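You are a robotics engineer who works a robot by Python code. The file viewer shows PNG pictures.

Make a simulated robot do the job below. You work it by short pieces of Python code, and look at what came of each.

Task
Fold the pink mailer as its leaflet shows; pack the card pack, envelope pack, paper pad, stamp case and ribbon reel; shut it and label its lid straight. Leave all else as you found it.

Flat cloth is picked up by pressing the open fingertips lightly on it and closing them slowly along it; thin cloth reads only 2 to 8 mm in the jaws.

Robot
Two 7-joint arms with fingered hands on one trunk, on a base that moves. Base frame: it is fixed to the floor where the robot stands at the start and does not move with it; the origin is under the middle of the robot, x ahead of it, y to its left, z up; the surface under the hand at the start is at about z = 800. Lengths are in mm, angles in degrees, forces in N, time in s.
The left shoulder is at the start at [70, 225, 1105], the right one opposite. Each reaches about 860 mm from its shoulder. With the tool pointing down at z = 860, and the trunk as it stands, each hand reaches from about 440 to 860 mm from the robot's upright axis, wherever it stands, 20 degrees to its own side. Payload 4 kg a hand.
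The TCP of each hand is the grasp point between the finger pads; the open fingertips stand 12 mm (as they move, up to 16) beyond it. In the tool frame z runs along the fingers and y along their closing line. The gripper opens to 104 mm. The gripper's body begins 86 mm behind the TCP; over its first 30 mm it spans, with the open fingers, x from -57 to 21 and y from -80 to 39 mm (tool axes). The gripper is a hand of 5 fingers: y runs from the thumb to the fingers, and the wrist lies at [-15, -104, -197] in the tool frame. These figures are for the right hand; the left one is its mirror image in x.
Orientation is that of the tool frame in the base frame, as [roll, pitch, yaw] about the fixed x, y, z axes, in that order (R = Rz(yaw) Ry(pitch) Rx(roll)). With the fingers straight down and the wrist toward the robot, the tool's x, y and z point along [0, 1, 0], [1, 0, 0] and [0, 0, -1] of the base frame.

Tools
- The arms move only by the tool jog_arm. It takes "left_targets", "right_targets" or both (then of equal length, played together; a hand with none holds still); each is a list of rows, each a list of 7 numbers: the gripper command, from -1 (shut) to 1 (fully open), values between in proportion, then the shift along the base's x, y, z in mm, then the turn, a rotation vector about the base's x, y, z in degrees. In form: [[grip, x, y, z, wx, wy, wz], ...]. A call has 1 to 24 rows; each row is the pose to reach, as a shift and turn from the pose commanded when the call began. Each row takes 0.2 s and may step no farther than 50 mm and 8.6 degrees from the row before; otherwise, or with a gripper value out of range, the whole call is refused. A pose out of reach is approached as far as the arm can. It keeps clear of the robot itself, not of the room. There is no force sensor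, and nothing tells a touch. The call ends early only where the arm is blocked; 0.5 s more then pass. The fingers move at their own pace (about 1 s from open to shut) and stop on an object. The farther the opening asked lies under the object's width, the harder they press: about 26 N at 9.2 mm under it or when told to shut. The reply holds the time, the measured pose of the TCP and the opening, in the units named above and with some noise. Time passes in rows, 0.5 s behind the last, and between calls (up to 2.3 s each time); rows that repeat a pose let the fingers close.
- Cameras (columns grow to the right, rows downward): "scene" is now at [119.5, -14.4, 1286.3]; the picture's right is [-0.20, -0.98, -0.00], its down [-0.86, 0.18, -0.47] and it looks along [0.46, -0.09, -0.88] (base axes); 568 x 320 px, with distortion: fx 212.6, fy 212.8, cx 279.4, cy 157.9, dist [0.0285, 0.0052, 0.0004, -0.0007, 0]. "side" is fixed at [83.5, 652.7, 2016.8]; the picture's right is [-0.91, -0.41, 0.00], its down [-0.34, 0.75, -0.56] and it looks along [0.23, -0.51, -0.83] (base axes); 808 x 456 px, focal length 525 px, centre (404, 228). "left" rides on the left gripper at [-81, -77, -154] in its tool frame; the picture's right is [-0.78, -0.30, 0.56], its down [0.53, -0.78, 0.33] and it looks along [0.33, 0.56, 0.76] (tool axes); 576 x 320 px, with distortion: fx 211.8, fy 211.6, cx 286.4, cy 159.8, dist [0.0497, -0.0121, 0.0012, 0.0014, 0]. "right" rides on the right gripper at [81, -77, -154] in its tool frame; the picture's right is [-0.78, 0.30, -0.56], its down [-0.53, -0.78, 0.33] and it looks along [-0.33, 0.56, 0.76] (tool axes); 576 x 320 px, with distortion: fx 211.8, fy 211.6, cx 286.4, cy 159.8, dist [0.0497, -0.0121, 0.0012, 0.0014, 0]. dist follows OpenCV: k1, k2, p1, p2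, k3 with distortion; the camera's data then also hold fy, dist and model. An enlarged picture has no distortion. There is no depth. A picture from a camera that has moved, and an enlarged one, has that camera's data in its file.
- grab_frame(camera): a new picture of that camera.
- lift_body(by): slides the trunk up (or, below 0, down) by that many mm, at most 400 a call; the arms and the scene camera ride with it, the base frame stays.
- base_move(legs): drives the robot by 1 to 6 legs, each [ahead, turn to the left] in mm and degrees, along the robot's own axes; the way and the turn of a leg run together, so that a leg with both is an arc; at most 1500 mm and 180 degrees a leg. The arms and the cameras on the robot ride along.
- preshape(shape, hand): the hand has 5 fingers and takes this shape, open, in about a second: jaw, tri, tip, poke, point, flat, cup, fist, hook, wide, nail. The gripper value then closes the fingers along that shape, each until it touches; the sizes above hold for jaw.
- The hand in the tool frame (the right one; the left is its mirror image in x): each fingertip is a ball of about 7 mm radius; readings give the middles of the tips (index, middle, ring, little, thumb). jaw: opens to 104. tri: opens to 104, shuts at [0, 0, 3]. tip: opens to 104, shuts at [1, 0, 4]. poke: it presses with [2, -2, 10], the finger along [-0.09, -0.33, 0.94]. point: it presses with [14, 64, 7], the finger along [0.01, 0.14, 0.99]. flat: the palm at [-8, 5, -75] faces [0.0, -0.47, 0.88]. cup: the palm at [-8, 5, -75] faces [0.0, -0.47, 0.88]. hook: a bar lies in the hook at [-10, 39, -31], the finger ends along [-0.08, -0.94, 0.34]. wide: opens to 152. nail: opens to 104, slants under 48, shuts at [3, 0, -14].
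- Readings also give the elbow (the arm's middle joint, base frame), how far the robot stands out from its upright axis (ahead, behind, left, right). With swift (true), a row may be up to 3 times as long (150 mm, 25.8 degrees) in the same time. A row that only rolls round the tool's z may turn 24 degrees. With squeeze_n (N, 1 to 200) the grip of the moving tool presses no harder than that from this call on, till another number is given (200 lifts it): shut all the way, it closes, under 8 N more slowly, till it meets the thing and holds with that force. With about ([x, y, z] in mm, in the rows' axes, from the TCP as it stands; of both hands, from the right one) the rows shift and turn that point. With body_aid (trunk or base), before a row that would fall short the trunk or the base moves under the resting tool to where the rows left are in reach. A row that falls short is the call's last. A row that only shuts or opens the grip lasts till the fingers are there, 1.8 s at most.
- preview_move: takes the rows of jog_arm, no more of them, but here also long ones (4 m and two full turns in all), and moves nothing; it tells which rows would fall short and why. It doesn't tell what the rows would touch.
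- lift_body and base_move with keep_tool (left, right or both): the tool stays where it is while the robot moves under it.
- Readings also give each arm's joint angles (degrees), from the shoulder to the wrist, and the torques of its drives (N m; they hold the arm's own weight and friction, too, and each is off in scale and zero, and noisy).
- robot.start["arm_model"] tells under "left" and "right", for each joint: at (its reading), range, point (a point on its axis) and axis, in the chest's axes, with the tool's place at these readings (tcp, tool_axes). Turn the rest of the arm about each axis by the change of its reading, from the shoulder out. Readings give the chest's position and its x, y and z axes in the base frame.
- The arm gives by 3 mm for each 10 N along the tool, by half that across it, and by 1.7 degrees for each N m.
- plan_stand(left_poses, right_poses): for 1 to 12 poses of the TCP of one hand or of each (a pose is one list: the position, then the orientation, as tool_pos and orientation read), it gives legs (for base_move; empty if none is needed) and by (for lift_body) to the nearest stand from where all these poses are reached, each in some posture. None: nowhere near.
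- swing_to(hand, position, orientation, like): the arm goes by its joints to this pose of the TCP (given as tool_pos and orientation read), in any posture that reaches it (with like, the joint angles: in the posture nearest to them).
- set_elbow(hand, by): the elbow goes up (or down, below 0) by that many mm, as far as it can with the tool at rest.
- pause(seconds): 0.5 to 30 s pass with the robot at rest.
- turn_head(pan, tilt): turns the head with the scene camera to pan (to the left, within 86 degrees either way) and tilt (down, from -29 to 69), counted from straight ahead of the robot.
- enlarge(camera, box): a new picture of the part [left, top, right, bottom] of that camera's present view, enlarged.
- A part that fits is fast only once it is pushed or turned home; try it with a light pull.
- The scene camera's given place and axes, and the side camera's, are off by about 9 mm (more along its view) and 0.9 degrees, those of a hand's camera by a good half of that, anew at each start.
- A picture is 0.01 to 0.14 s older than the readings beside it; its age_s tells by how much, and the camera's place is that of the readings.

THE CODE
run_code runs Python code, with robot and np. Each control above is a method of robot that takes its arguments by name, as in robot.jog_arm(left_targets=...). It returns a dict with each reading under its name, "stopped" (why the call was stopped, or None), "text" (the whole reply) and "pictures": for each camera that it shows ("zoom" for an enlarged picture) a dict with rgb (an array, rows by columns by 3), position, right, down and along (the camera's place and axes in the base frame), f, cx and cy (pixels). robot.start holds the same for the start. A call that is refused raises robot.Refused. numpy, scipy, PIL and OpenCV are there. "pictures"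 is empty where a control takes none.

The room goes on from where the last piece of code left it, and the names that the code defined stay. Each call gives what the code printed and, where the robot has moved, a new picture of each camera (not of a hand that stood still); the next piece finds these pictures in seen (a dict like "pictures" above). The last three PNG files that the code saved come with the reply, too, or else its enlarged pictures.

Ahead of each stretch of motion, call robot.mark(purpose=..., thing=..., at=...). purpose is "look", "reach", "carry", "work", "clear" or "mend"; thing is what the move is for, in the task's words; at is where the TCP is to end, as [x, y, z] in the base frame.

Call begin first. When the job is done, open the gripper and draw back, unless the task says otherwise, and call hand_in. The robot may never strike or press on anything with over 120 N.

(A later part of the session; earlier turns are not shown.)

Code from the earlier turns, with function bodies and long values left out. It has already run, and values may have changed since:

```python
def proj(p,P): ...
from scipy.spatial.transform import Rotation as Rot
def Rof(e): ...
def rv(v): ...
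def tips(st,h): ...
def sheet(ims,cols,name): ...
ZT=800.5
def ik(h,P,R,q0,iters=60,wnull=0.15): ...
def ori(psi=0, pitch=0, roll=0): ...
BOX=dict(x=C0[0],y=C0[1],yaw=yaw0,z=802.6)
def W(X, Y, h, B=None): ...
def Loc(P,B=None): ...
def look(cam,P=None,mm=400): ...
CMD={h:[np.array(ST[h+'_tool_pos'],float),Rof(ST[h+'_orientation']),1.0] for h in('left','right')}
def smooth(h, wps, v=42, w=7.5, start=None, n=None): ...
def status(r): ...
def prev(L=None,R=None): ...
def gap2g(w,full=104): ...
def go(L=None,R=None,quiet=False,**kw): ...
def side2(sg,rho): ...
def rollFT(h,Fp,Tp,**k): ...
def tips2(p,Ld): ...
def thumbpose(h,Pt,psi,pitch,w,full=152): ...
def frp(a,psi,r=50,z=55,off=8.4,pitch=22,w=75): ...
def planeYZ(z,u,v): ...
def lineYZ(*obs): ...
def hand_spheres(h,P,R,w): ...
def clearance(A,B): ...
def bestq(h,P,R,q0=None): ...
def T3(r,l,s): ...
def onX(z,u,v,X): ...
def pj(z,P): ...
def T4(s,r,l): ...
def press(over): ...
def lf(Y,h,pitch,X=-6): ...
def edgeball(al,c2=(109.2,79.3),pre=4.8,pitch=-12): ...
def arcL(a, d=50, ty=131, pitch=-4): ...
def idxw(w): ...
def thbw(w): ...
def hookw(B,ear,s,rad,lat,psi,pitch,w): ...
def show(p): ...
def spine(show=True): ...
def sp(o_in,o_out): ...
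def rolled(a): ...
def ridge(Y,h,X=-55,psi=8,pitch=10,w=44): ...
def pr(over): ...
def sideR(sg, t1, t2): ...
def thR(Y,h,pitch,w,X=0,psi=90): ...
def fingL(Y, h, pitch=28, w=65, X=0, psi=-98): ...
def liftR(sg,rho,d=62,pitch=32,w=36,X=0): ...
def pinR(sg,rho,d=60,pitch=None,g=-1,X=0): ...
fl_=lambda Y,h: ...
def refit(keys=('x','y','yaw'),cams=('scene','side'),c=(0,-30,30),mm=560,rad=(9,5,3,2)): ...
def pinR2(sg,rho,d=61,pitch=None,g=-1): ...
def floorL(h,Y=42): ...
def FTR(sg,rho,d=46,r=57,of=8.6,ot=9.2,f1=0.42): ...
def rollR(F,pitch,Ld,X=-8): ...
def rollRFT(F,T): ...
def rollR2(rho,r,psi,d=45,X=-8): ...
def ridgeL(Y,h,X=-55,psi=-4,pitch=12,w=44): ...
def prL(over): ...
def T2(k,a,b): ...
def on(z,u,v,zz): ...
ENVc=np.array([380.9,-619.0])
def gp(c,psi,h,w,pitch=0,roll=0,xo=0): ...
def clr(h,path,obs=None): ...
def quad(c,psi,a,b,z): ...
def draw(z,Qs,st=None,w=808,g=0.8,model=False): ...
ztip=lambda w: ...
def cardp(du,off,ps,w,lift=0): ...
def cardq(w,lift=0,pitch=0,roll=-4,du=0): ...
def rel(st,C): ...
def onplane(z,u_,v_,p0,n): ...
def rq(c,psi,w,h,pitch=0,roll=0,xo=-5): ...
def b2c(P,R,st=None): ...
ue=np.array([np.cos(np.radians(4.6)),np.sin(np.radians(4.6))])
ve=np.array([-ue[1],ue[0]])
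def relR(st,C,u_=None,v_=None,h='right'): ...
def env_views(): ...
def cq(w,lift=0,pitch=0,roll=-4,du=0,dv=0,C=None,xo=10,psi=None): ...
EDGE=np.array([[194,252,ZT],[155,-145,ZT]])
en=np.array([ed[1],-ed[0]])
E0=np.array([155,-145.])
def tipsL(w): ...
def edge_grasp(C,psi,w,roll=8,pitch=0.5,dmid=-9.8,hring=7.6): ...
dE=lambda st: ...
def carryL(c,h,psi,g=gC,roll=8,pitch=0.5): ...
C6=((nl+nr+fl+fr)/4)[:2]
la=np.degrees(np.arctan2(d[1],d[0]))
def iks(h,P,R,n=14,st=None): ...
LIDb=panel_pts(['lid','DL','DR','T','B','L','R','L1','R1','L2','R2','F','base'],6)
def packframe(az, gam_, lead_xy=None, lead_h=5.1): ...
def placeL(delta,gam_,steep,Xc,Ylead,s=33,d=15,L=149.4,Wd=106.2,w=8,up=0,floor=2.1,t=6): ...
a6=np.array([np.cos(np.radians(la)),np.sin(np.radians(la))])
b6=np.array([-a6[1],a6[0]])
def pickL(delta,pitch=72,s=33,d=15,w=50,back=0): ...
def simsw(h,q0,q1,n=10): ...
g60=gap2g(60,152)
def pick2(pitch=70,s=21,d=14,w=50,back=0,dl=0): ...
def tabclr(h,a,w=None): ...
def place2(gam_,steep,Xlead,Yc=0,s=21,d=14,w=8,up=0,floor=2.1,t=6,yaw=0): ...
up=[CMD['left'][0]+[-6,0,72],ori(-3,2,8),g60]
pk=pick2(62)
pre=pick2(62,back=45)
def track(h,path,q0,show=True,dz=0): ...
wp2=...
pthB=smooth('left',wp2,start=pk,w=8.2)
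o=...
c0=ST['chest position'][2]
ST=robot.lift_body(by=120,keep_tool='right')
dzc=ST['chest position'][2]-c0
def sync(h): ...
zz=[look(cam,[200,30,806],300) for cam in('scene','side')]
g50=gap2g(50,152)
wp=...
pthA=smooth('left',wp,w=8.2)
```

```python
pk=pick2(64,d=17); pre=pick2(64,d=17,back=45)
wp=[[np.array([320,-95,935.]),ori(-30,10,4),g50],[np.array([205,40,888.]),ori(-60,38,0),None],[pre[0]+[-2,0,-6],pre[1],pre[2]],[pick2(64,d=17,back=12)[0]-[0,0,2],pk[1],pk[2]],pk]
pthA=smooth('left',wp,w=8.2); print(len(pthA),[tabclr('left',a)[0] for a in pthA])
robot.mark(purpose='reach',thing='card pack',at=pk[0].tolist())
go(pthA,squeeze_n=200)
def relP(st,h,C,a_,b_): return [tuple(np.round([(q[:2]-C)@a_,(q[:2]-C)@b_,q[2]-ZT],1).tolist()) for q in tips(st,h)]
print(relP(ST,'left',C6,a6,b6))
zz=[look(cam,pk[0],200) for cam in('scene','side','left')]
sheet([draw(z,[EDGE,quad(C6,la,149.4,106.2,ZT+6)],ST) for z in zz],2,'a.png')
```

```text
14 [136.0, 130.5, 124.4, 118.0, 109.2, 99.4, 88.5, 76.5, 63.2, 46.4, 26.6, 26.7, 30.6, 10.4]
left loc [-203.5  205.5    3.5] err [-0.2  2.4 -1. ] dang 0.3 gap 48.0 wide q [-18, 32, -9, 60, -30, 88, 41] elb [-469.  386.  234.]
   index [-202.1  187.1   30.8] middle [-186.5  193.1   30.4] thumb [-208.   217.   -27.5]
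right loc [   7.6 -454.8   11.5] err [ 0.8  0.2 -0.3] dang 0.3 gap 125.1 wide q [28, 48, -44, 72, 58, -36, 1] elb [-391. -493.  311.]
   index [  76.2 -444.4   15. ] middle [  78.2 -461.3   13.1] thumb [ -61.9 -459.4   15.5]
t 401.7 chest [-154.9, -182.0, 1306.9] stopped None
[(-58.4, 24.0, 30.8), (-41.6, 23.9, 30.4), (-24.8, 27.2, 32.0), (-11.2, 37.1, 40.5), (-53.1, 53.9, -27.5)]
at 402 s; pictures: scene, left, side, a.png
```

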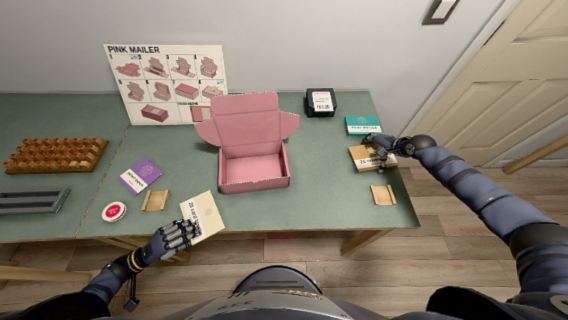

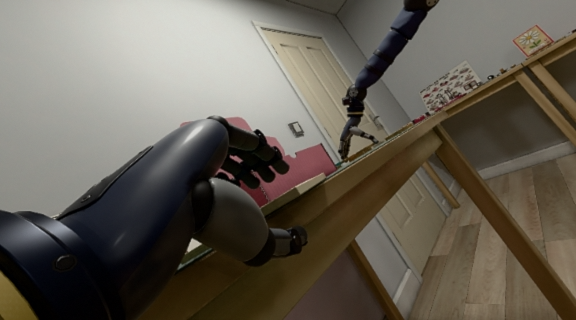

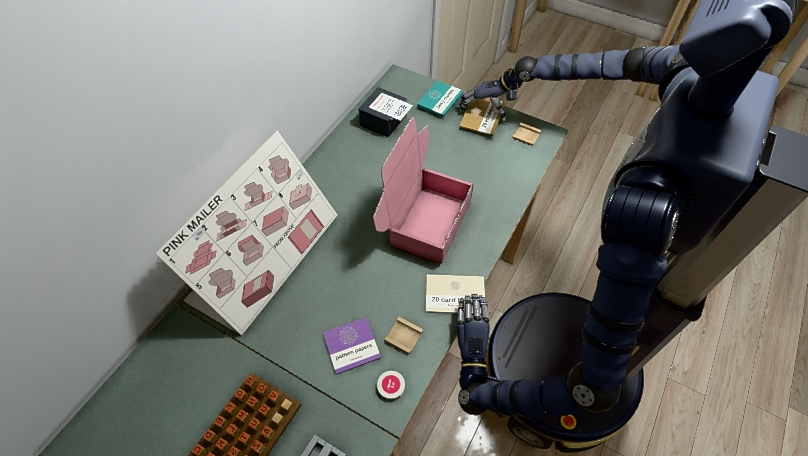

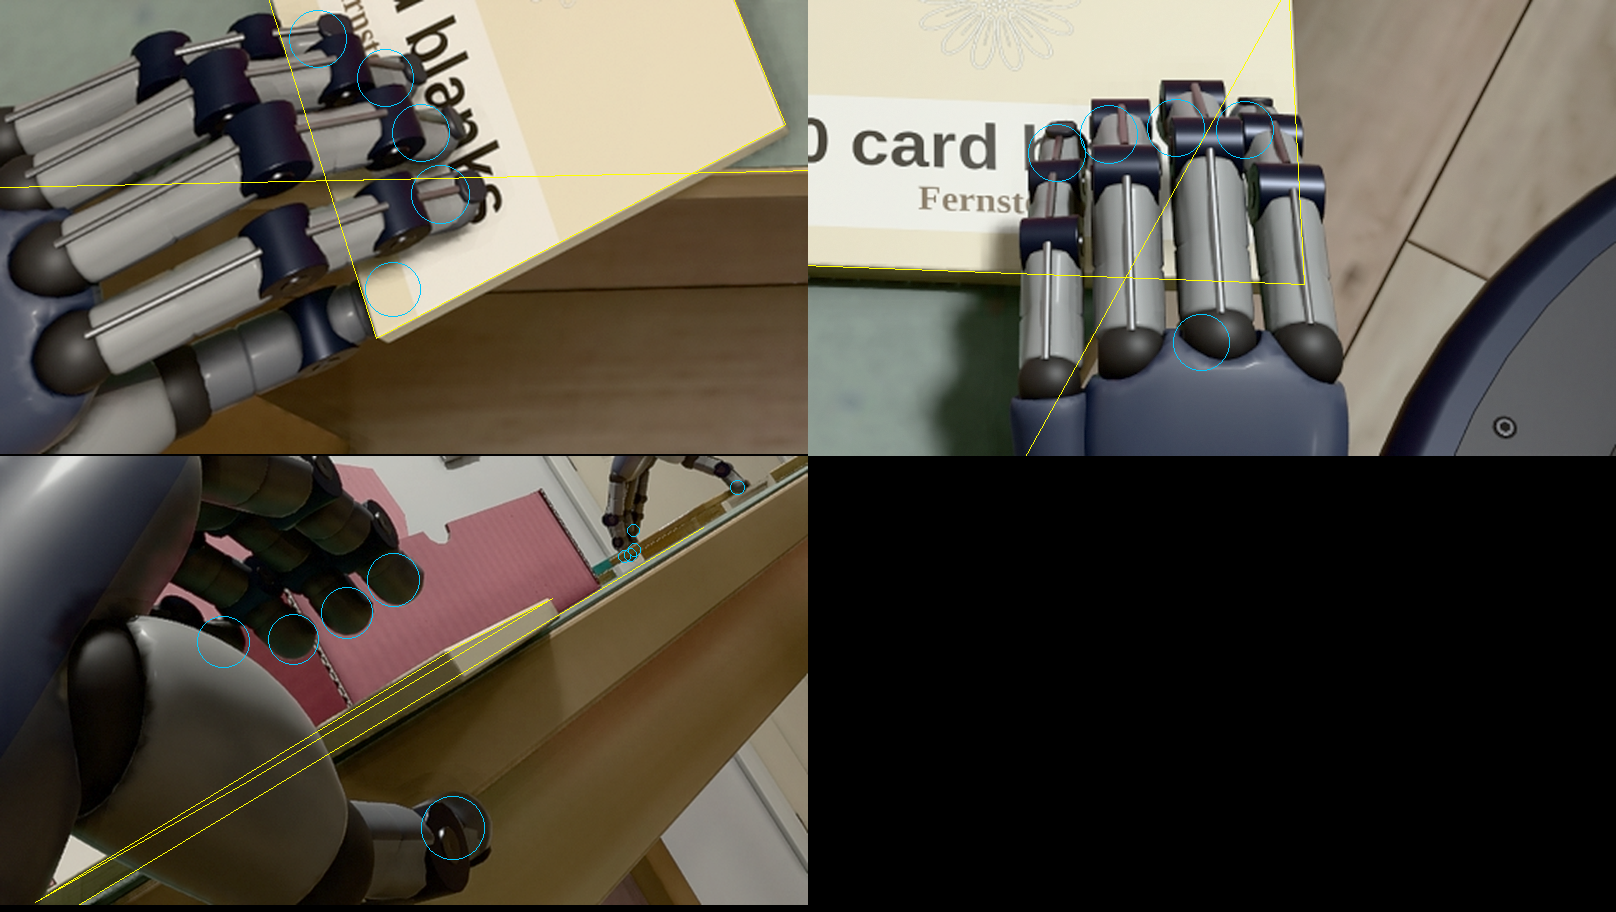

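```python
pk=pick2(68,d=21); 
go([(pk[0]+[0,0,0.8],pk[1],gap2g(30,152)),(pk[0]+[0,0,0.8],pk[1],gap2g(14,152)),(pk[0]+[0,0,0.8],pk[1],-1),(pk[0]+[0,0,0.8],pk[1],-1)],quiet=True,squeeze_n=200)
print(ST['left_finger_gap'],relP(ST,'left',C6,a6,b6),ST['time_s'])
L1=[pk[0]+[14,-6,62],ori(la-90,60,0),-1]
robot.mark(purpose='carry',thing='card pack',at=place2(38,35,58)[0].tolist())
go([(pk[0]+[0,0,10],pk[1],-1)]+smooth('left',[L1],start=(pk[0]+[0,0,10],pk[1],-1),n=3),quiet=True)
print(ST['left_finger_gap'],np.array(ST['left_fingertips']).tolist(),ST['time_s'])
def held_quad(st,h,s,d,rz=0,rx=0,ry=0,L=149.4,Wd=106.2,y=3):
    P=np.array(st[h+'_tool_pos']); R=Rof(st[h+'_orientation'])@rv([rx,ry,rz])
    return np.array([P+Rof(st[h+'_orientation'])@[0,0,3.5]+R@[x,y,z] for x,z in((-s,-d),(L-s,-d),(L-s,Wd-d),(-s,Wd-d))])
zz=[look(cam,L1[0]+[50,-30,-10],330) for cam in('scene','side','left')]
sheet([draw(z,[EDGE,held_quad(ST,'left',21,19)],ST) for z in zz],2,'a.png')
```

```text
11.1 [(-61.0, 30.3, 14.0), (-42.7, 31.0, 15.1), (-26.6, 32.6, 14.5), (-11.3, 44.7, 18.8), (-54.7, 39.2, -3.8)] 403.6
9.1 [[-8.9, 10.7, 4.3], [10.8, 11.3, 1.7], [26.5, 8.9, 0.2], [42.2, 9.6, -12.4], [-3.0, -5.4, 0.0]] 404.8
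at 405 s; pictures: scene, left, side, a.png
```

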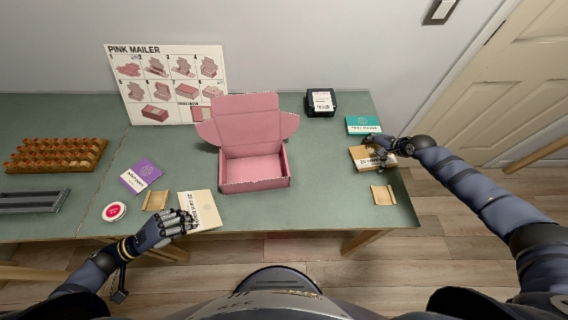

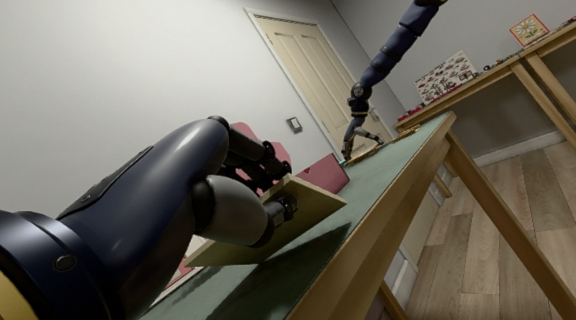

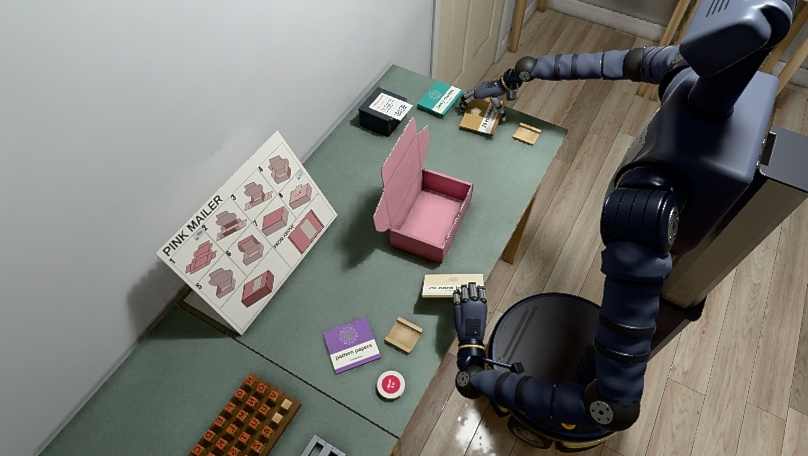

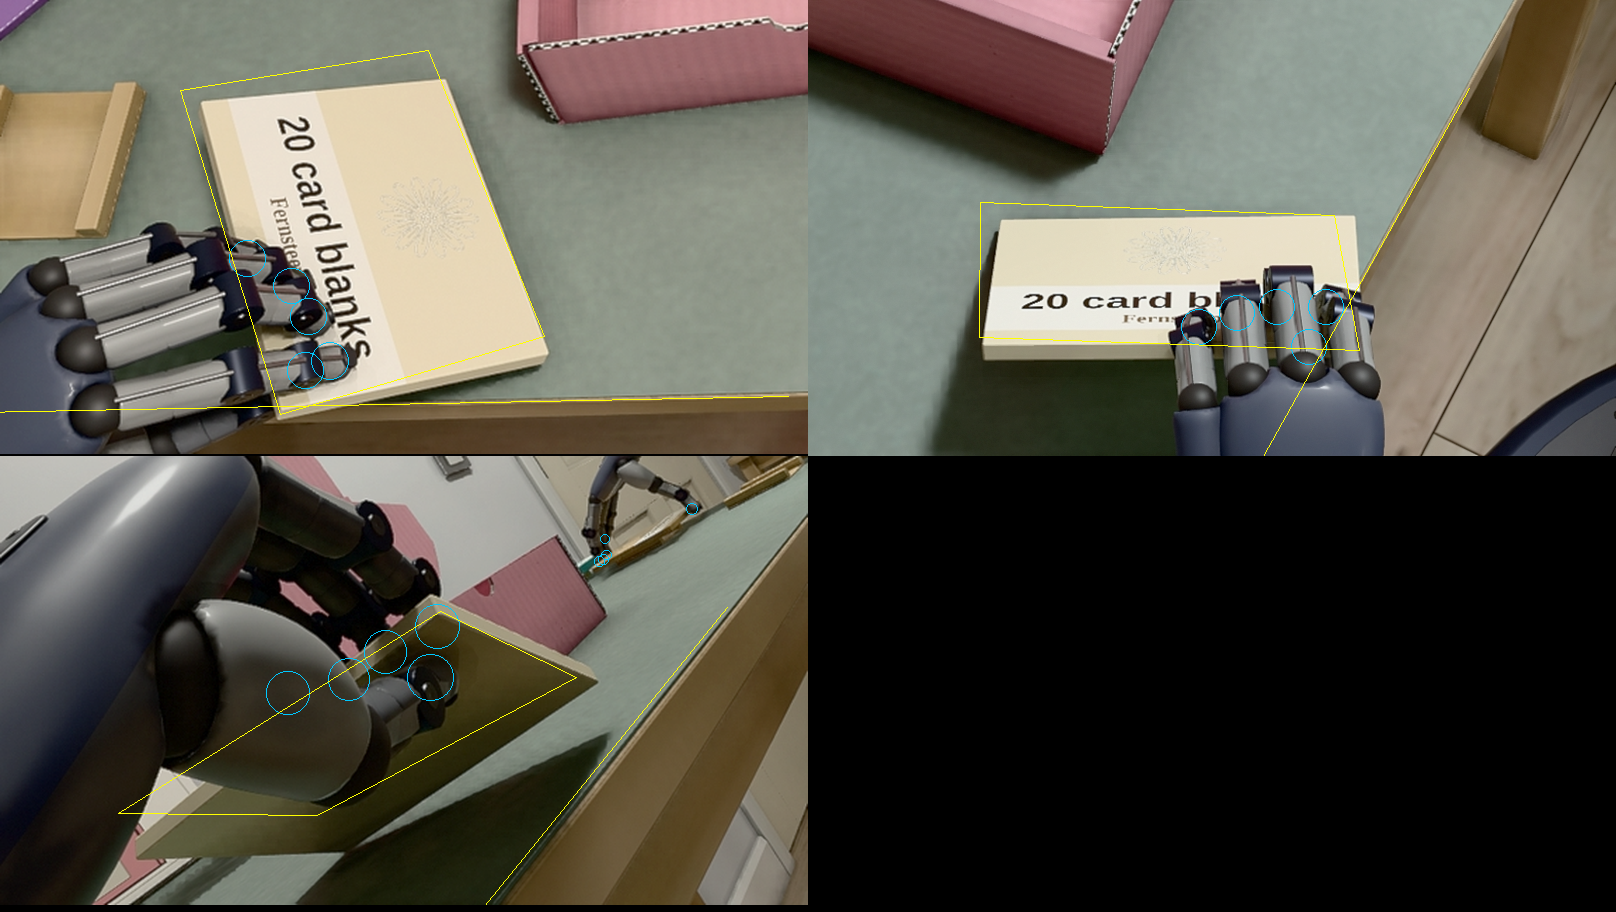

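```python
from scipy.optimize import least_squares
def fit_held(obs,st,h,dims,x0=None):
    # obs: (picture,u,v,(sx,sy,sz)) corner signs along the pack's axes; pack axes start as the tool's
    P=np.array(st[h+'_tool_pos']); R=Rof(st[h+'_orientation'])
    def res(x):
        Rp=R@rv(x[3:]); c=P+R@x[:3]; out=[]
        for z,u_,v_,sg in obs:
            sc=808/z['rgb'].shape[1]; q=c+Rp@(np.array(sg)*np.array(dims)/2); uv=(proj(z,q)+.5)*sc-.5
            out+=list((np.ravel(uv)-[u_,v_])*((q-z['position'])@z['along'])/(z['f']*sc))
        return np.array(out)
    s=least_squares(res,np.array(x0 if x0 is not None else [54,0,38,0,0,0.]),loss='soft_l1'); print('fit',s.x.round(1),'res',res(s.x).round(1).tolist()); return s.x
a,b,c=zz
xh=fit_held([(a,202,102,(1,1,-1)),(a,445,80,(1,1,1)),(a,546,352,(-1,1,1)),(b,193,220,(1,1,1)),(b,547,216,(-1,1,1)),(b,175,345,(1,1,-1)),(c,598,226,(-1,-1,1)),(c,346,396,(1,-1,1)),(c,138,403,(1,-1,-1))],ST,'left',(149.4,6,106.2))
def held_box(P,R,x,dims):
    Rp=R@rv(x[3:]); c=P+R@x[:3]; return np.array([c+Rp@(np.array(sg)*np.array(dims)/2) for sg in((-1,1,-1),(1,1,-1),(1,1,1),(-1,1,1),(-1,-1,-1),(1,-1,-1),(1,-1,1),(-1,-1,1))])
print((held_box(np.array(ST['left_tool_pos']),Rof(ST['left_orientation']),xh,(149.4,6,106.2))-[0,0,ZT]).round(0))
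```

```text
fit [49.5 -4.8 40.9  2.4 -4.  -5.3] res [-1.2, 0.0, -0.2, -0.1, 0.6, 0.5, -0.7, 0.8, -1.3, 0.5, -1.2, 0.6, -0.1, -0.5, 2.1, -1.1, 1.8, -0.8]
[[152.  37.  79.]
 [290.  91.  61.]
 [316.   5.   4.]
 [178. -49.  22.]
 [150.  39.  74.]
 [288.  94.  56.]
 [315.   8.  -1.]
 [177. -46.  17.]]
at 405 s; pictures: none, as the robot has not moved
```

```python
def packclr(a,x,dims,obs=None):
    obs=LIDb if obs is None else obs
    Rp=a[1]@rv(x[3:]); c=a[0]+a[1]@x[:3]; q=np.abs((obs[:,:3]-c)@Rp)-np.array(dims)/2
    d=np.linalg.norm(np.maximum(q,0),axis=1)+np.minimum(q.max(1),0)-obs[:,3]
    return round(float(d.min()),1)
DC=(149.4,6,106.2)
def lay(x,dims,gam_,Xlead,Yc=0,up=0,steep=0,az=0,floor=2.1,g=-1):
    # pose of the tool that puts the pack's leading (tool +z) edge on the floor, pack sloping by gam_
    A=rv([0,0,BOX['yaw']+az]); Rp=A@ori(0,90-gam_,0)
    lead=W(0,0,floor+dims[1]/2+up)+A@np.array([Xlead,Yc,0]); c=lead-Rp[:,2]*dims[2]/2
    R=Rp@rv(x[3:]).T; P=c-R@x[:3]
    if steep:
        piv=P+R@[0,0,3]; Rs=Rot.from_rotvec(np.radians(steep)*A[:,1]).as_matrix(); R=Rs@R; P=piv-R@[0,0,3]
    return [P,R,g]
wp2=[[np.array([195,20,ZT+140]),ori(-64,45,0),-1],[np.array([255,-40,ZT+195]),ori(-42,28,0),None],[np.array([325,-160,ZT+205]),ori(-12,20,0),None],lay(xh,DC,68,42,up=88)]
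pthB=smooth('left',wp2,w=8.0,v=40); print(len(pthB),[packclr(a,xh,DC) for a in pthB],clr('left',pthB,LIDb))
nx=[lay(xh,DC,66,52,up=30),lay(xh,DC,62,58),lay(xh,DC,38,58,steep=35)]
print([packclr(a,xh,DC) for a in nx[:2]],clr('left',nx,LIDb))
r=prev(pthB+[tuple(a) for a in nx])
if not any('short' in k for k in r):
    go(pthB)
    zz=[look(cam,W(0,0,130),380) for cam in('scene','side','left')]
    Q=held_box(np.array(ST['left_tool_pos']),Rof(ST['left_orientation']),xh,DC)
    sheet([draw(z,[Q[:4],Q[4:]],ST) for z in zz],2,'a.png')
```

```text
12 [34.6, 34.2, 30.3, 28.0, 29.5, 31.8, 31.9, 31.0, 29.7, 28.9, 30.5, 35.7] [108.3, 110.8, 111.5, 111.0, 110.9, 109.1, 110.4, 112.1, 114.7, 109.9, 90.7, 65.9]
[21.1, 2.4] [52.7, 38.4, 15.5]
every row is in reach
left fingertips at the last pose, as now bent (base frame): [[365.0, -220.0, 858.0], [365.0, -199.0, 862.0], [363.0, -184.0, 865.0], [361.0, -170.0, 878.0], [348.0, -212.0, 857.0]]
left loc [  8.  -53.5 173.7] err [ 1.4 -1.2 -2.7] dang 0.2 gap 8.9 wide q [26, 13, -58, 110, -27, -86, 57] elb [-264.  242.  219.]
   index [ 17.8 -62.7 174.9] middle [ 18.9 -43.4 176.9] thumb [  2.  -54.3 169.2]
right loc [   7.9 -454.9   11.3] err [ 1.1  0.1 -0.5] dang 0.4 gap 125.1 wide q [28, 48, -44, 72, 58, -36, 2] elb [-391. -493.  311.]
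   index [  76.5 -444.5   14.7] middle [  78.5 -461.4   12.7] thumb [ -61.6 -459.5   15.4]
t 407.8 chest [-153.5, -181.1, 1307.3] stopped None
at 408 s; pictures: scene, left, side, a.png
```

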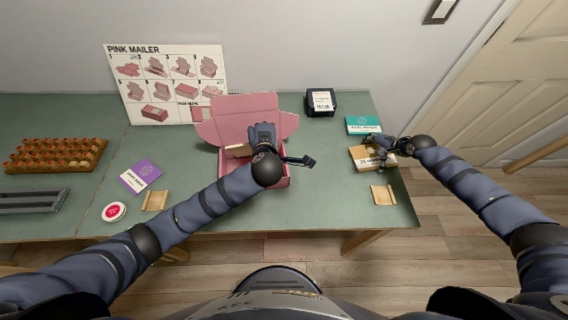

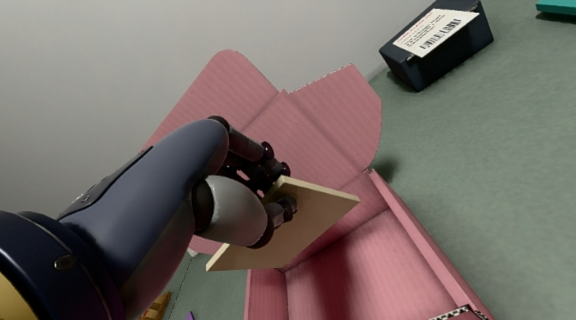

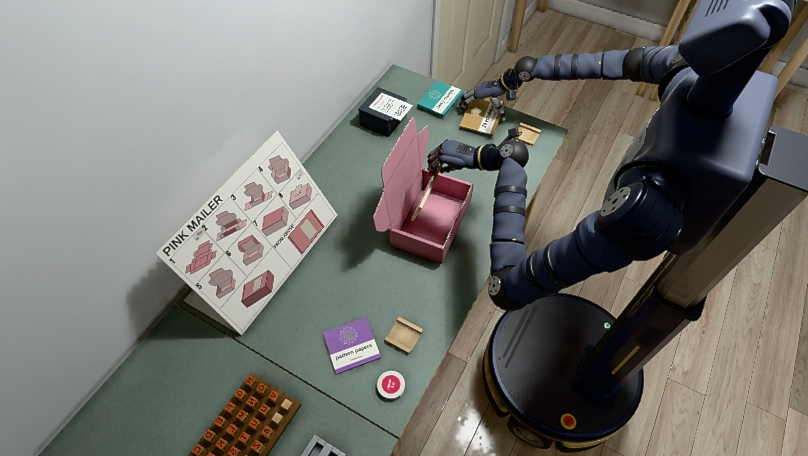

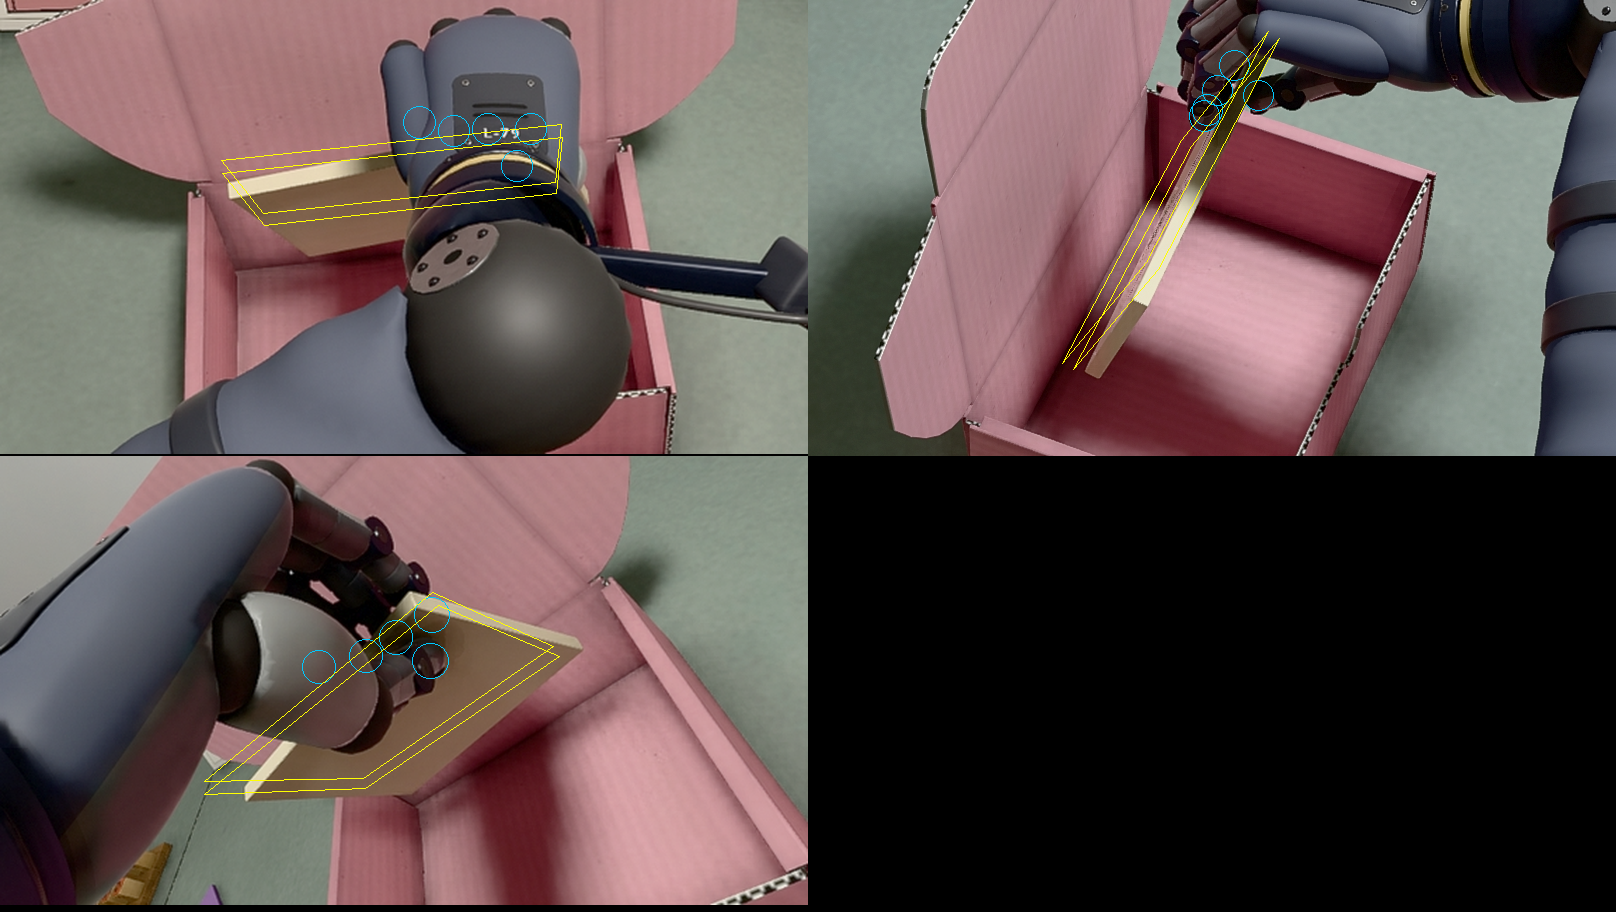

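```python
a,b,c=zz
xh2=fit_held([(a,229,197,(1,-1,-1)),(a,230,184,(1,1,-1)),(a,309,256,(1,-1,1)),(b,292,378,(1,-1,1)),(b,278,372,(1,1,1)),(b,338,305,(1,-1,-1)),(c,582,192,(-1,-1,1)),(c,412,338,(1,-1,1)),(c,245,344,(1,-1,-1))],ST,'left',DC,xh)
Rp=rv(xh2[3:]); print('pinch point in pack',((np.array([-2,2,2.])-xh2[:3])@Rp).round(1))
print(np.array([Loc(q) for q in held_box(np.array(ST['left_tool_pos']),Rof(ST['left_orientation']),xh2,DC)]).round(0))
nx=[lay(xh2,DC,68,50,up=40),lay(xh2,DC,62,58,up=1),lay(xh2,DC,50,58,steep=14,g=gap2g(14,152)),lay(xh2,DC,38,58,steep=32,g=gap2g(24,152)),lay(xh2,DC,32,58,steep=44,g=gap2g(44,152))]
print([packclr(a,xh2,DC) for a in nx[:2]],clr('left',nx,LIDb),[Loc(a[0]).round().tolist() for a in nx])
r=prev(smooth('left',nx))
```

```text
fit [ 42.4  -9.3  49.    7.5 -14.4  -8.4] res [-0.2, -0.4, -1.3, -0.1, -1.5, 0.3, -1.4, -0.9, 0.0, -0.7, -0.1, -1.8, 0.8, -0.4, 0.7, 2.4, 0.7, 2.1]
pinch point in pack [-55.5  -1.5 -35. ]
[[  9. -71. 194.]
 [ 11.  76. 167.]
 [ 41.  57.  67.]
 [ 40. -90.  94.]
 [  4. -71. 193.]
 [  5.  76. 165.]
 [ 36.  56.  65.]
 [ 34. -90.  93.]]
[23.7, 3.3] [54.9, 30.7, 12.4, 0.4, -4.8] [[13.0, -54.0, 127.0], [13.0, -54.0, 84.0], [-2.0, -54.0, 72.0], [-14.0, -54.0, 59.0], [-19.0, -54.0, 52.0]]
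every row is in reach
left fingertips at the last pose, as now bent (base frame): [[358.0, -220.0, 848.0], [358.0, -201.0, 854.0], [357.0, -187.0, 861.0], [354.0, -175.0, 876.0], [341.0, -212.0, 846.0]]
at 408 s; pictures: scene, side
```

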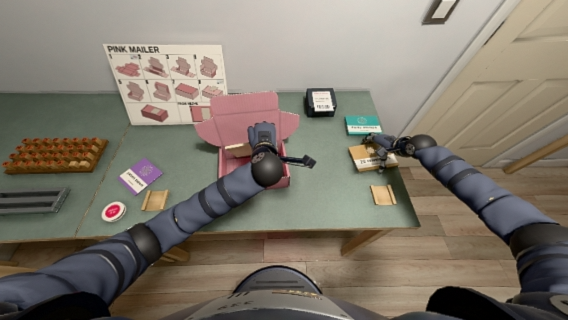

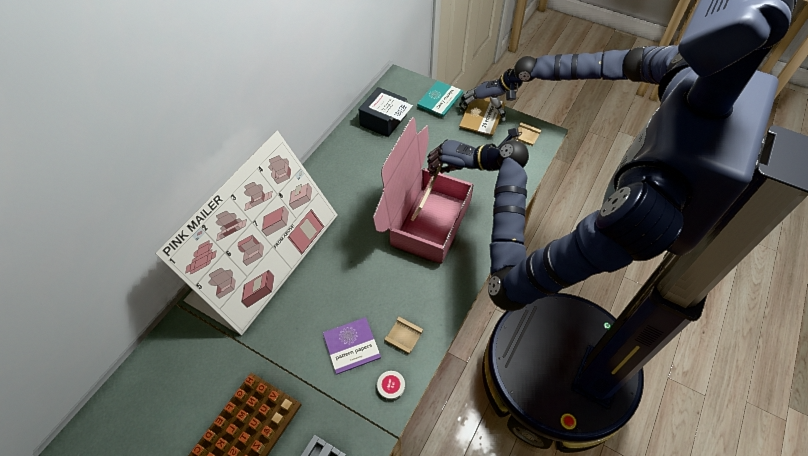

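```python
nx=[lay(xh2,DC,68,52,up=40),lay(xh2,DC,62,61,up=1),lay(xh2,DC,51,61,steep=18,g=gap2g(18,152)),lay(xh2,DC,41,61,steep=38,g=gap2g(30,152)),lay(xh2,DC,34,59,steep=54,g=gap2g(52,152))]
pth=smooth('left',nx[:2],v=30); pth+=smooth('left',nx[2:],start=pth[-1],v=14,w=5)
print(len(pth),clr('left',pth,LIDb),[Loc(a[0]).round().tolist() for a in nx])
r=prev(pth)
if not any('short' in k for k in r) and min(clr('left',pth,LIDb))>2:
    go(pth)
    zz=[look(cam,W(0,0,30),330) for cam in('scene','side','left')]
    sheet([draw(z,[quad(W(8,0,0)[:2],1,106.2,149.4,ZT+8)],ST) for z in zz],2,'a.png')
```

```text
10 [58.5, 53.4, 49.2, 32.7, 24.4, 19.5, 16.6, 12.7, 7.8, 3.2] [[15.0, -54.0, 127.0], [16.0, -54.0, 84.0], [2.0, -54.0, 74.0], [-8.0, -54.0, 63.0], [-16.0, -54.0, 54.0]]
every row is in reach
left fingertips at the last pose, as now bent (base frame): [[360.0, -220.0, 849.0], [362.0, -201.0, 854.0], [362.0, -187.0, 861.0], [363.0, -175.0, 877.0], [344.0, -212.0, 850.0]]
left loc [-15.8 -50.7  51.2] err [-0.1  3.1 -3.1] dang 0.3 gap 51.7 wide q [24, 8, -60, 92, -21, -84, 54] elb [-279.  216.  208.]
   index [ 16.3 -60.1  50.4] middle [ 18.7 -43.8  55.3] thumb [-49.4 -44.5  43.7]
right loc [   7.6 -454.2   11.9] err [0.8 0.8 0.1] dang 0.3 gap 125.1 wide q [28, 48, -44, 72, 58, -36, 2] elb [-391. -493.  311.]
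   index [  76.2 -443.8   15.4] middle [  78.2 -460.7   13.5] thumb [ -61.8 -458.8   15.9]
t 410.9 chest [-154.1, -180.4, 1306.9] stopped None
at 411 s; pictures: scene, left, side, a.png
```

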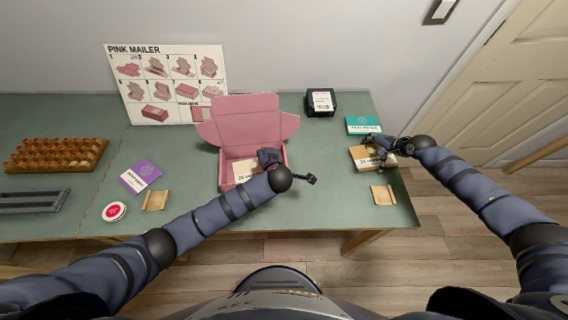

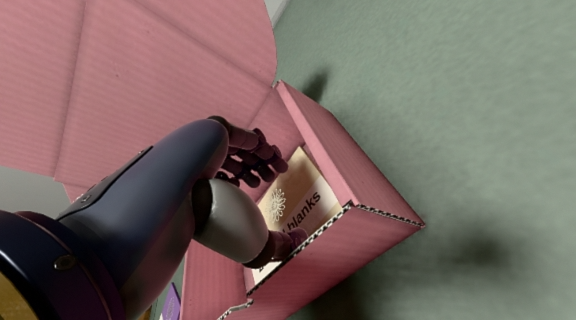

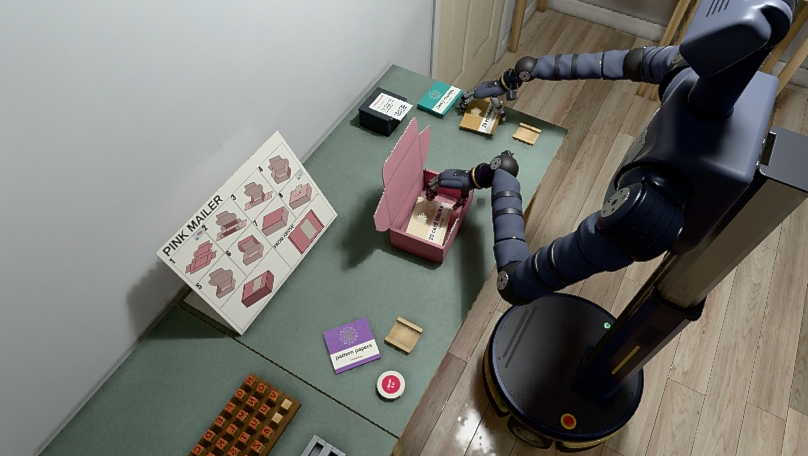

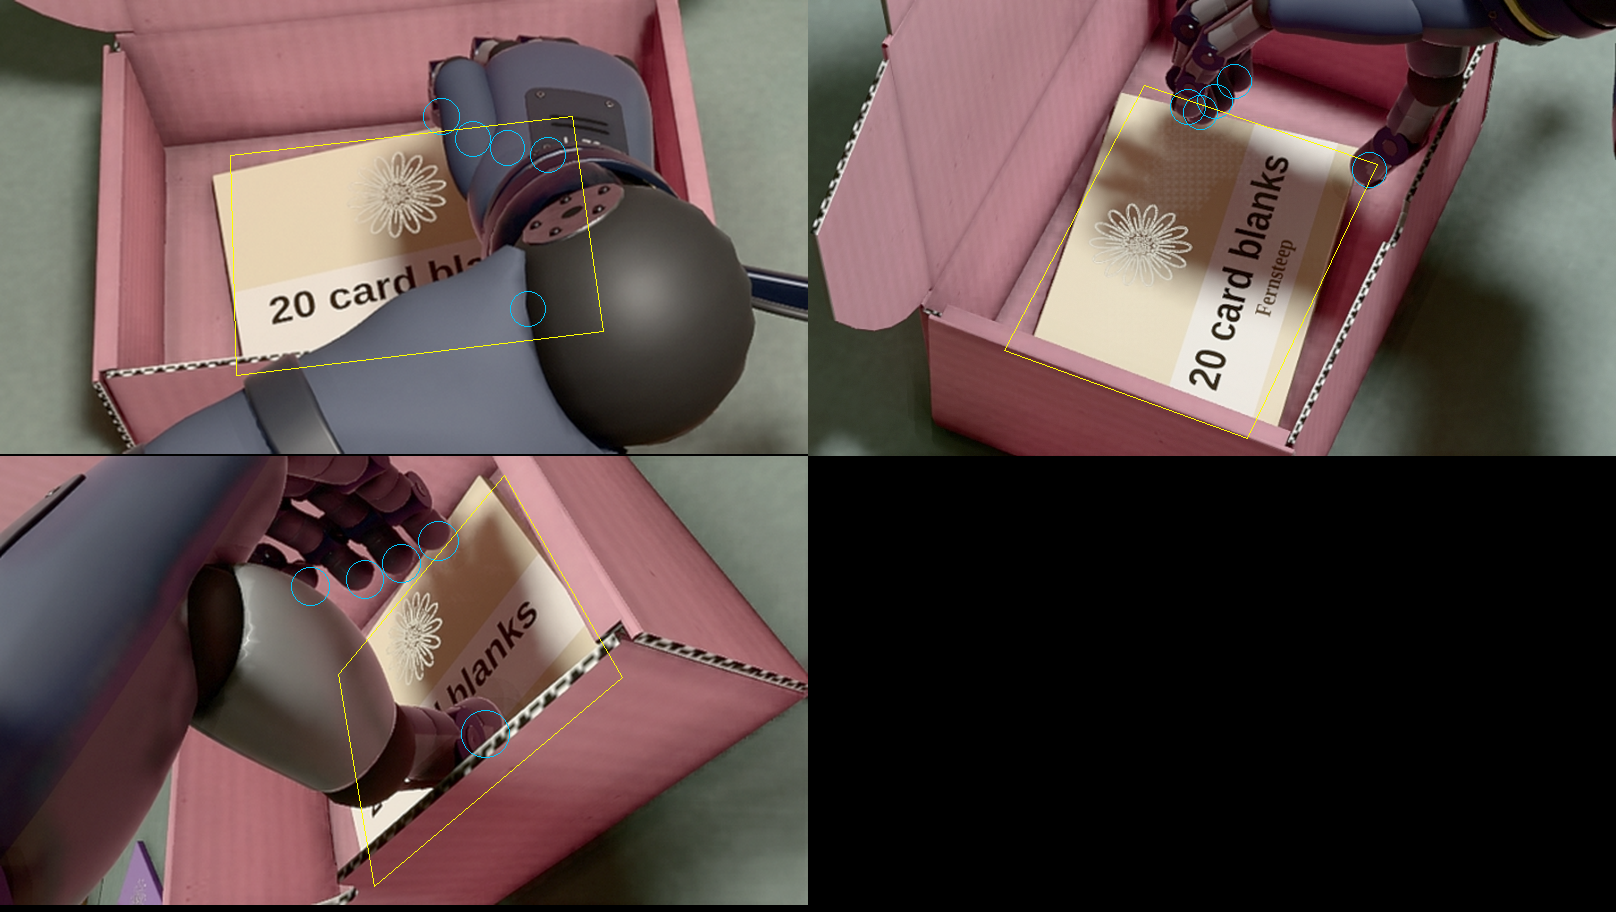

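```python
PADc=np.array([404,257.]); pps=-44.1
def cage(C,psi,w,lift=0,pitch=0.5,roll=-3,xo=6,g=None):
    a=gp(C,psi,7.6+ztip(w)+lift,w,pitch,roll,xo)
    if g is not None: a[2]=gap2g(g,152)
    return a
P,R,g=CMD['left']
wp=[[P+[6,2,50],R,g],[W(-18,10,135),ori(-12,0,3),gap2g(70,152)],[np.r_[375,80,ZT+115],ori(-30,0,0),gap2g(110,152)],cage(PADc,pps,125,45)]
pth=smooth('left',wp,v=45); print(len(pth),clr('left',pth,LIDb)); r=prev(pth)
if not any('short' in k for k in r):
    robot.mark(purpose='reach',thing='paper pad',at=cage(PADc,pps,125,0)[0].tolist())
    go(pth,quiet=True)
    zz=[look(cam,np.r_[PADc,806],260) for cam in('left','scene')]
    ims=[draw(z,[quad(PADc,pps,110,110,ZT+6)],ST) for z in zz]
    zb=[look(cam,W(0,0,40),380) for cam in('scene','side')]; ims+=[draw(z,[],None,model=True) for z in zb]
    ze=[look(cam,np.r_[ENVc,817],280) for cam in('side','right')]; ims+=[draw(z,[quad(ENVc,4.6,112,159,817)],ST) for z in ze]
    sheet(ims,2,'a.png')
```

```text
13 [28.2, 39.2, 47.9, 41.0, 31.2, 19.6, 9.3, 22.0, 43.4, 78.2, 116.0, 155.2, 195.1]
every row is in reach
left fingertips at the last pose, as now bent (base frame): [[419.0, 227.0, 844.0], [431.0, 240.0, 844.0], [443.0, 251.0, 847.0], [455.0, 260.0, 858.0], [375.0, 278.0, 845.0]]
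at 414 s; pictures: scene, left, side, a.png
```

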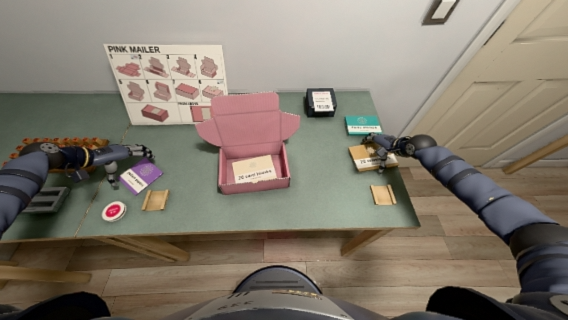

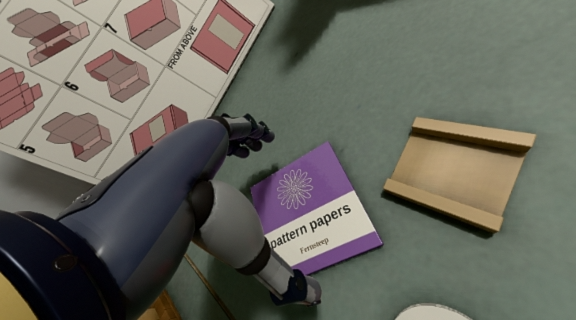

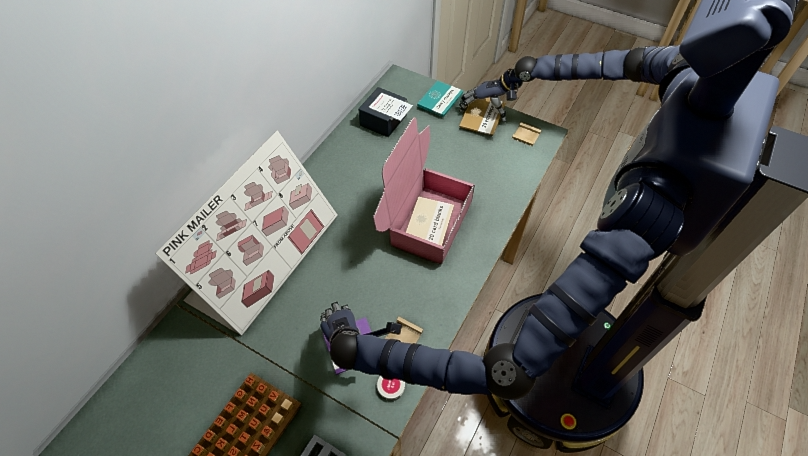

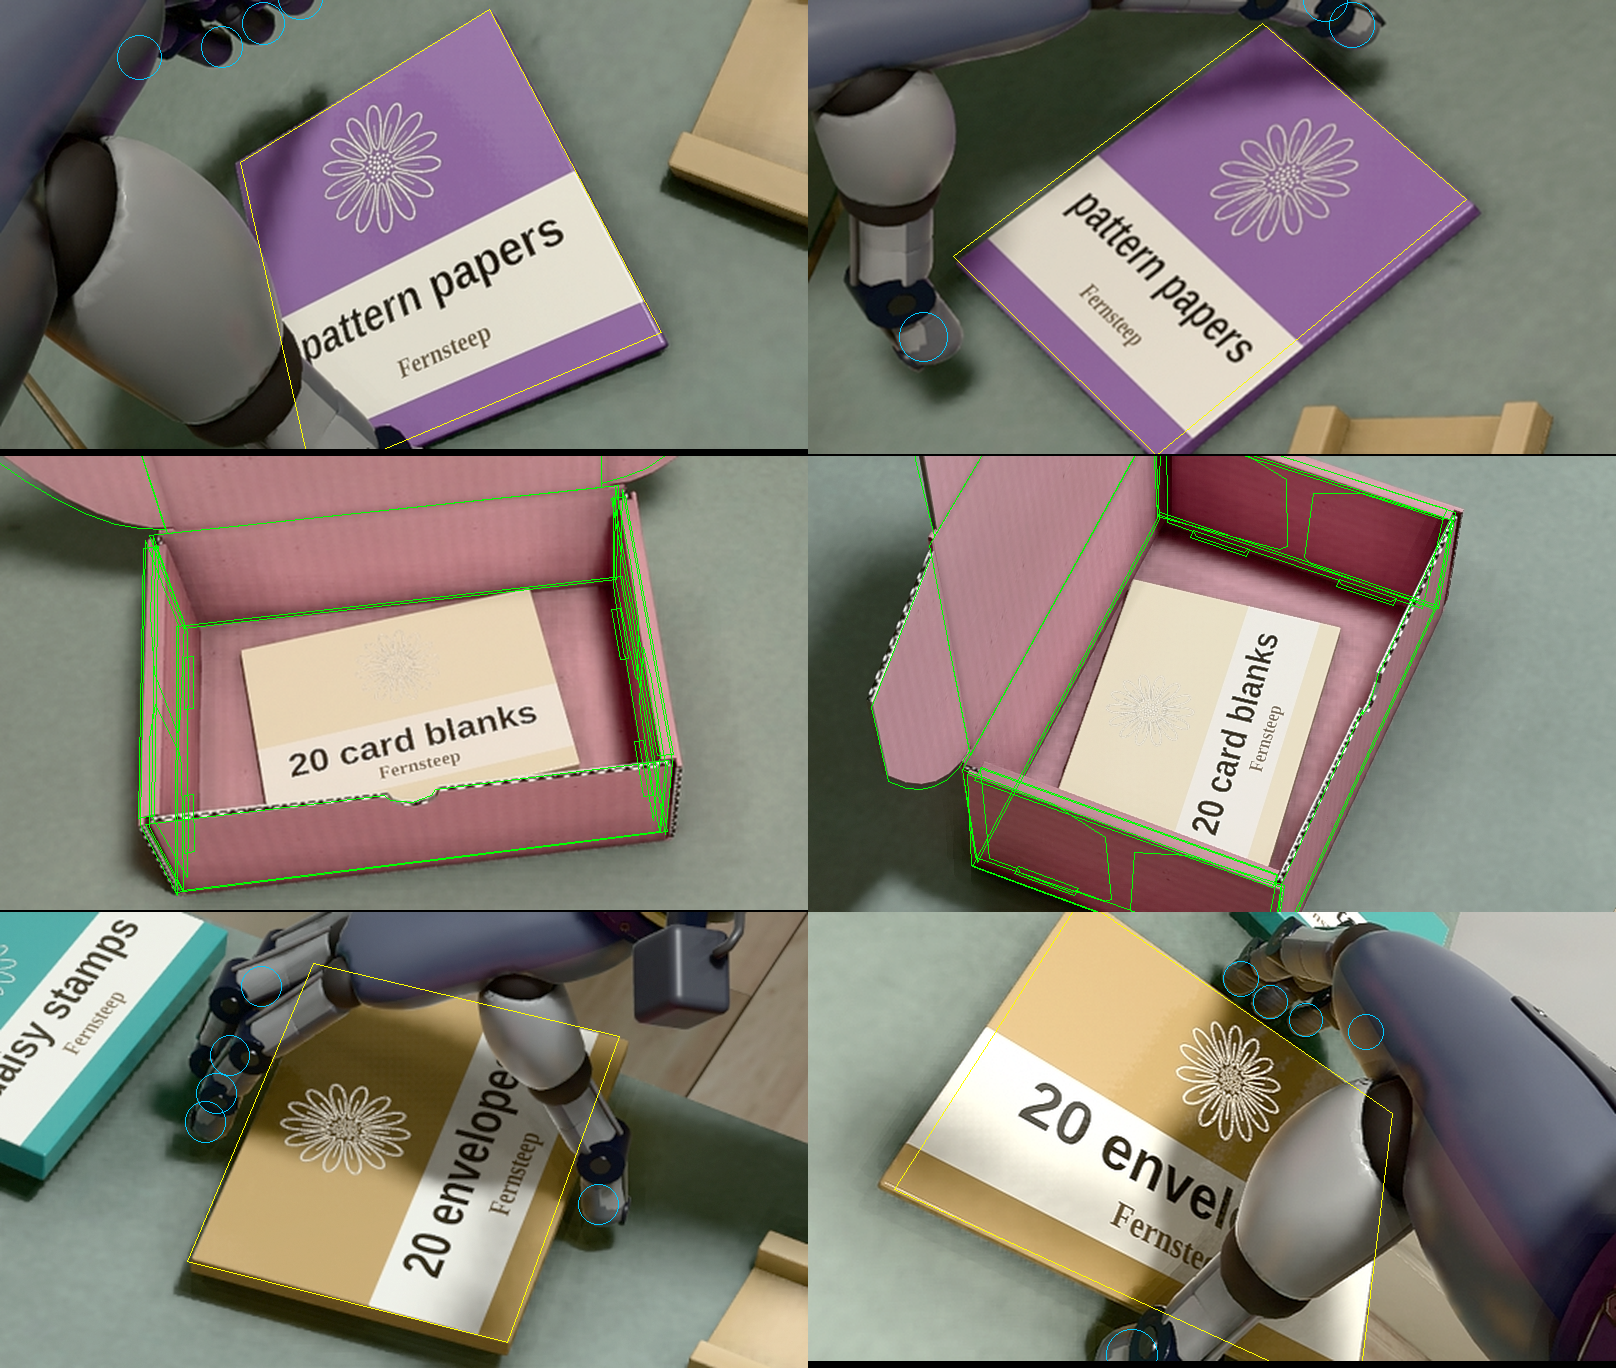

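```python
EN2=np.array([379.2,-617.5])
G=rq(EN2,4.6,112,7.4,0,2,xo=-13); gE=gap2g(92,152)
ein=(np.r_[EN2,ZT+13]-G[0])@G[1]
def carryR(c,h,psi,g=gE,roll=2,pitch=0,cin=None):
    R=ori(psi,pitch,roll); return [np.r_[c[0],c[1],ZT+h]-R@(ein if cin is None else cin),R,g]
for X in(0,1,2,3): print(X,[clr('right',[carryR(W(X,0,0),h,1,gap2g(w,152))],LIDb)[0] for h,w in((110,112),(70,112),(45,112),(30,112),(30,116))])
lift=[G[0]+[0,0,16],G[1],gE]
wpE=[carryR((368,-560),50,4),carryR((358,-440),88,3),carryR(W(-7,-160,0),116,1.5),carryR(W(-2,-10,0),112,1),carryR(W(1.5,0,0),74,1),carryR(W(2,0,0),32,1)]
pthE=smooth('right',wpE,v=47,start=lift); print(len(pthE),clr('right',[(a[0],a[1],gap2g(112,152)) for a in pthE],LIDb))
xe=np.r_[ein,0,0,0]; print([packclr(a,xe,(159,112,7)) for a in pthE])
r=prev(None,[tuple(lift)]+pthE)
if not any('short' in k for k in r):
    robot.mark(purpose='reach',thing='envelope pack',at=G[0].tolist())
    go(None,[(G[0]*0.6+CMD['right'][0]*0.4,G[1],gap2g(121,152)),(G[0],G[1],gap2g(117,152)),(G[0],G[1],gE),(G[0],G[1],gE)],quiet=True,squeeze_n=8)
    print(ST['right_finger_gap'],relR(ST,EN2,ue,ve),ST['time_s'])
    robot.mark(purpose='carry',thing='envelope pack',at=wpE[-1][0].tolist())
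    go(None,[(G[0]+[0,0,dz],G[1],gE) for dz in(6,16)],quiet=True)
    print(ST['right_finger_gap'],relR(ST,EN2,ue,ve),ST['time_s'])
    zB=env_views(); sheet([draw(z,[quad(EN2,4.6,112,159,833)],ST) for z in zB],2,'a.png')
```

```text
0 [10.9, 2.2, 0.4, 0.0, -1.4]
1 [10.0, 3.2, 1.4, 1.0, -0.4]
2 [9.0, 4.1, 2.4, 2.0, 0.3]
3 [8.0, 4.2, 2.5, 1.2, -0.6]
14 [218.8, 193.3, 157.7, 122.0, 87.6, 55.6, 30.3, 18.6, 17.0, 15.8, 14.6, 12.8, 3.9, 2.1]
[194.7, 158.8, 123.5, 89.7, 59.6, 39.6, 33.1, 33.5, 31.7, 30.1, 28.9, 27.5, 19.9, 17.1]
every row is in reach
right fingertips at the last pose, as now bent (base frame): [[436.0, -139.0, 832.0], [438.0, -156.0, 830.0], [438.0, -173.0, 833.0], [434.0, -189.0, 853.0], [297.0, -148.0, 832.0]]
112.2 [(63.8, 19.5, 9.9), (62.9, 2.9, 7.5), (62.8, -13.9, 10.2), (56.2, -29.8, 25.8), (-60.7, 12.9, 10.1)] 416.3
112.0 [(62.1, 18.7, 24.0), (60.2, 2.1, 21.3), (59.6, -15.4, 24.0), (54.4, -30.5, 39.9), (-62.7, 11.8, 24.1)] 417.0
at 417 s; pictures: scene, right, side, a.png
```

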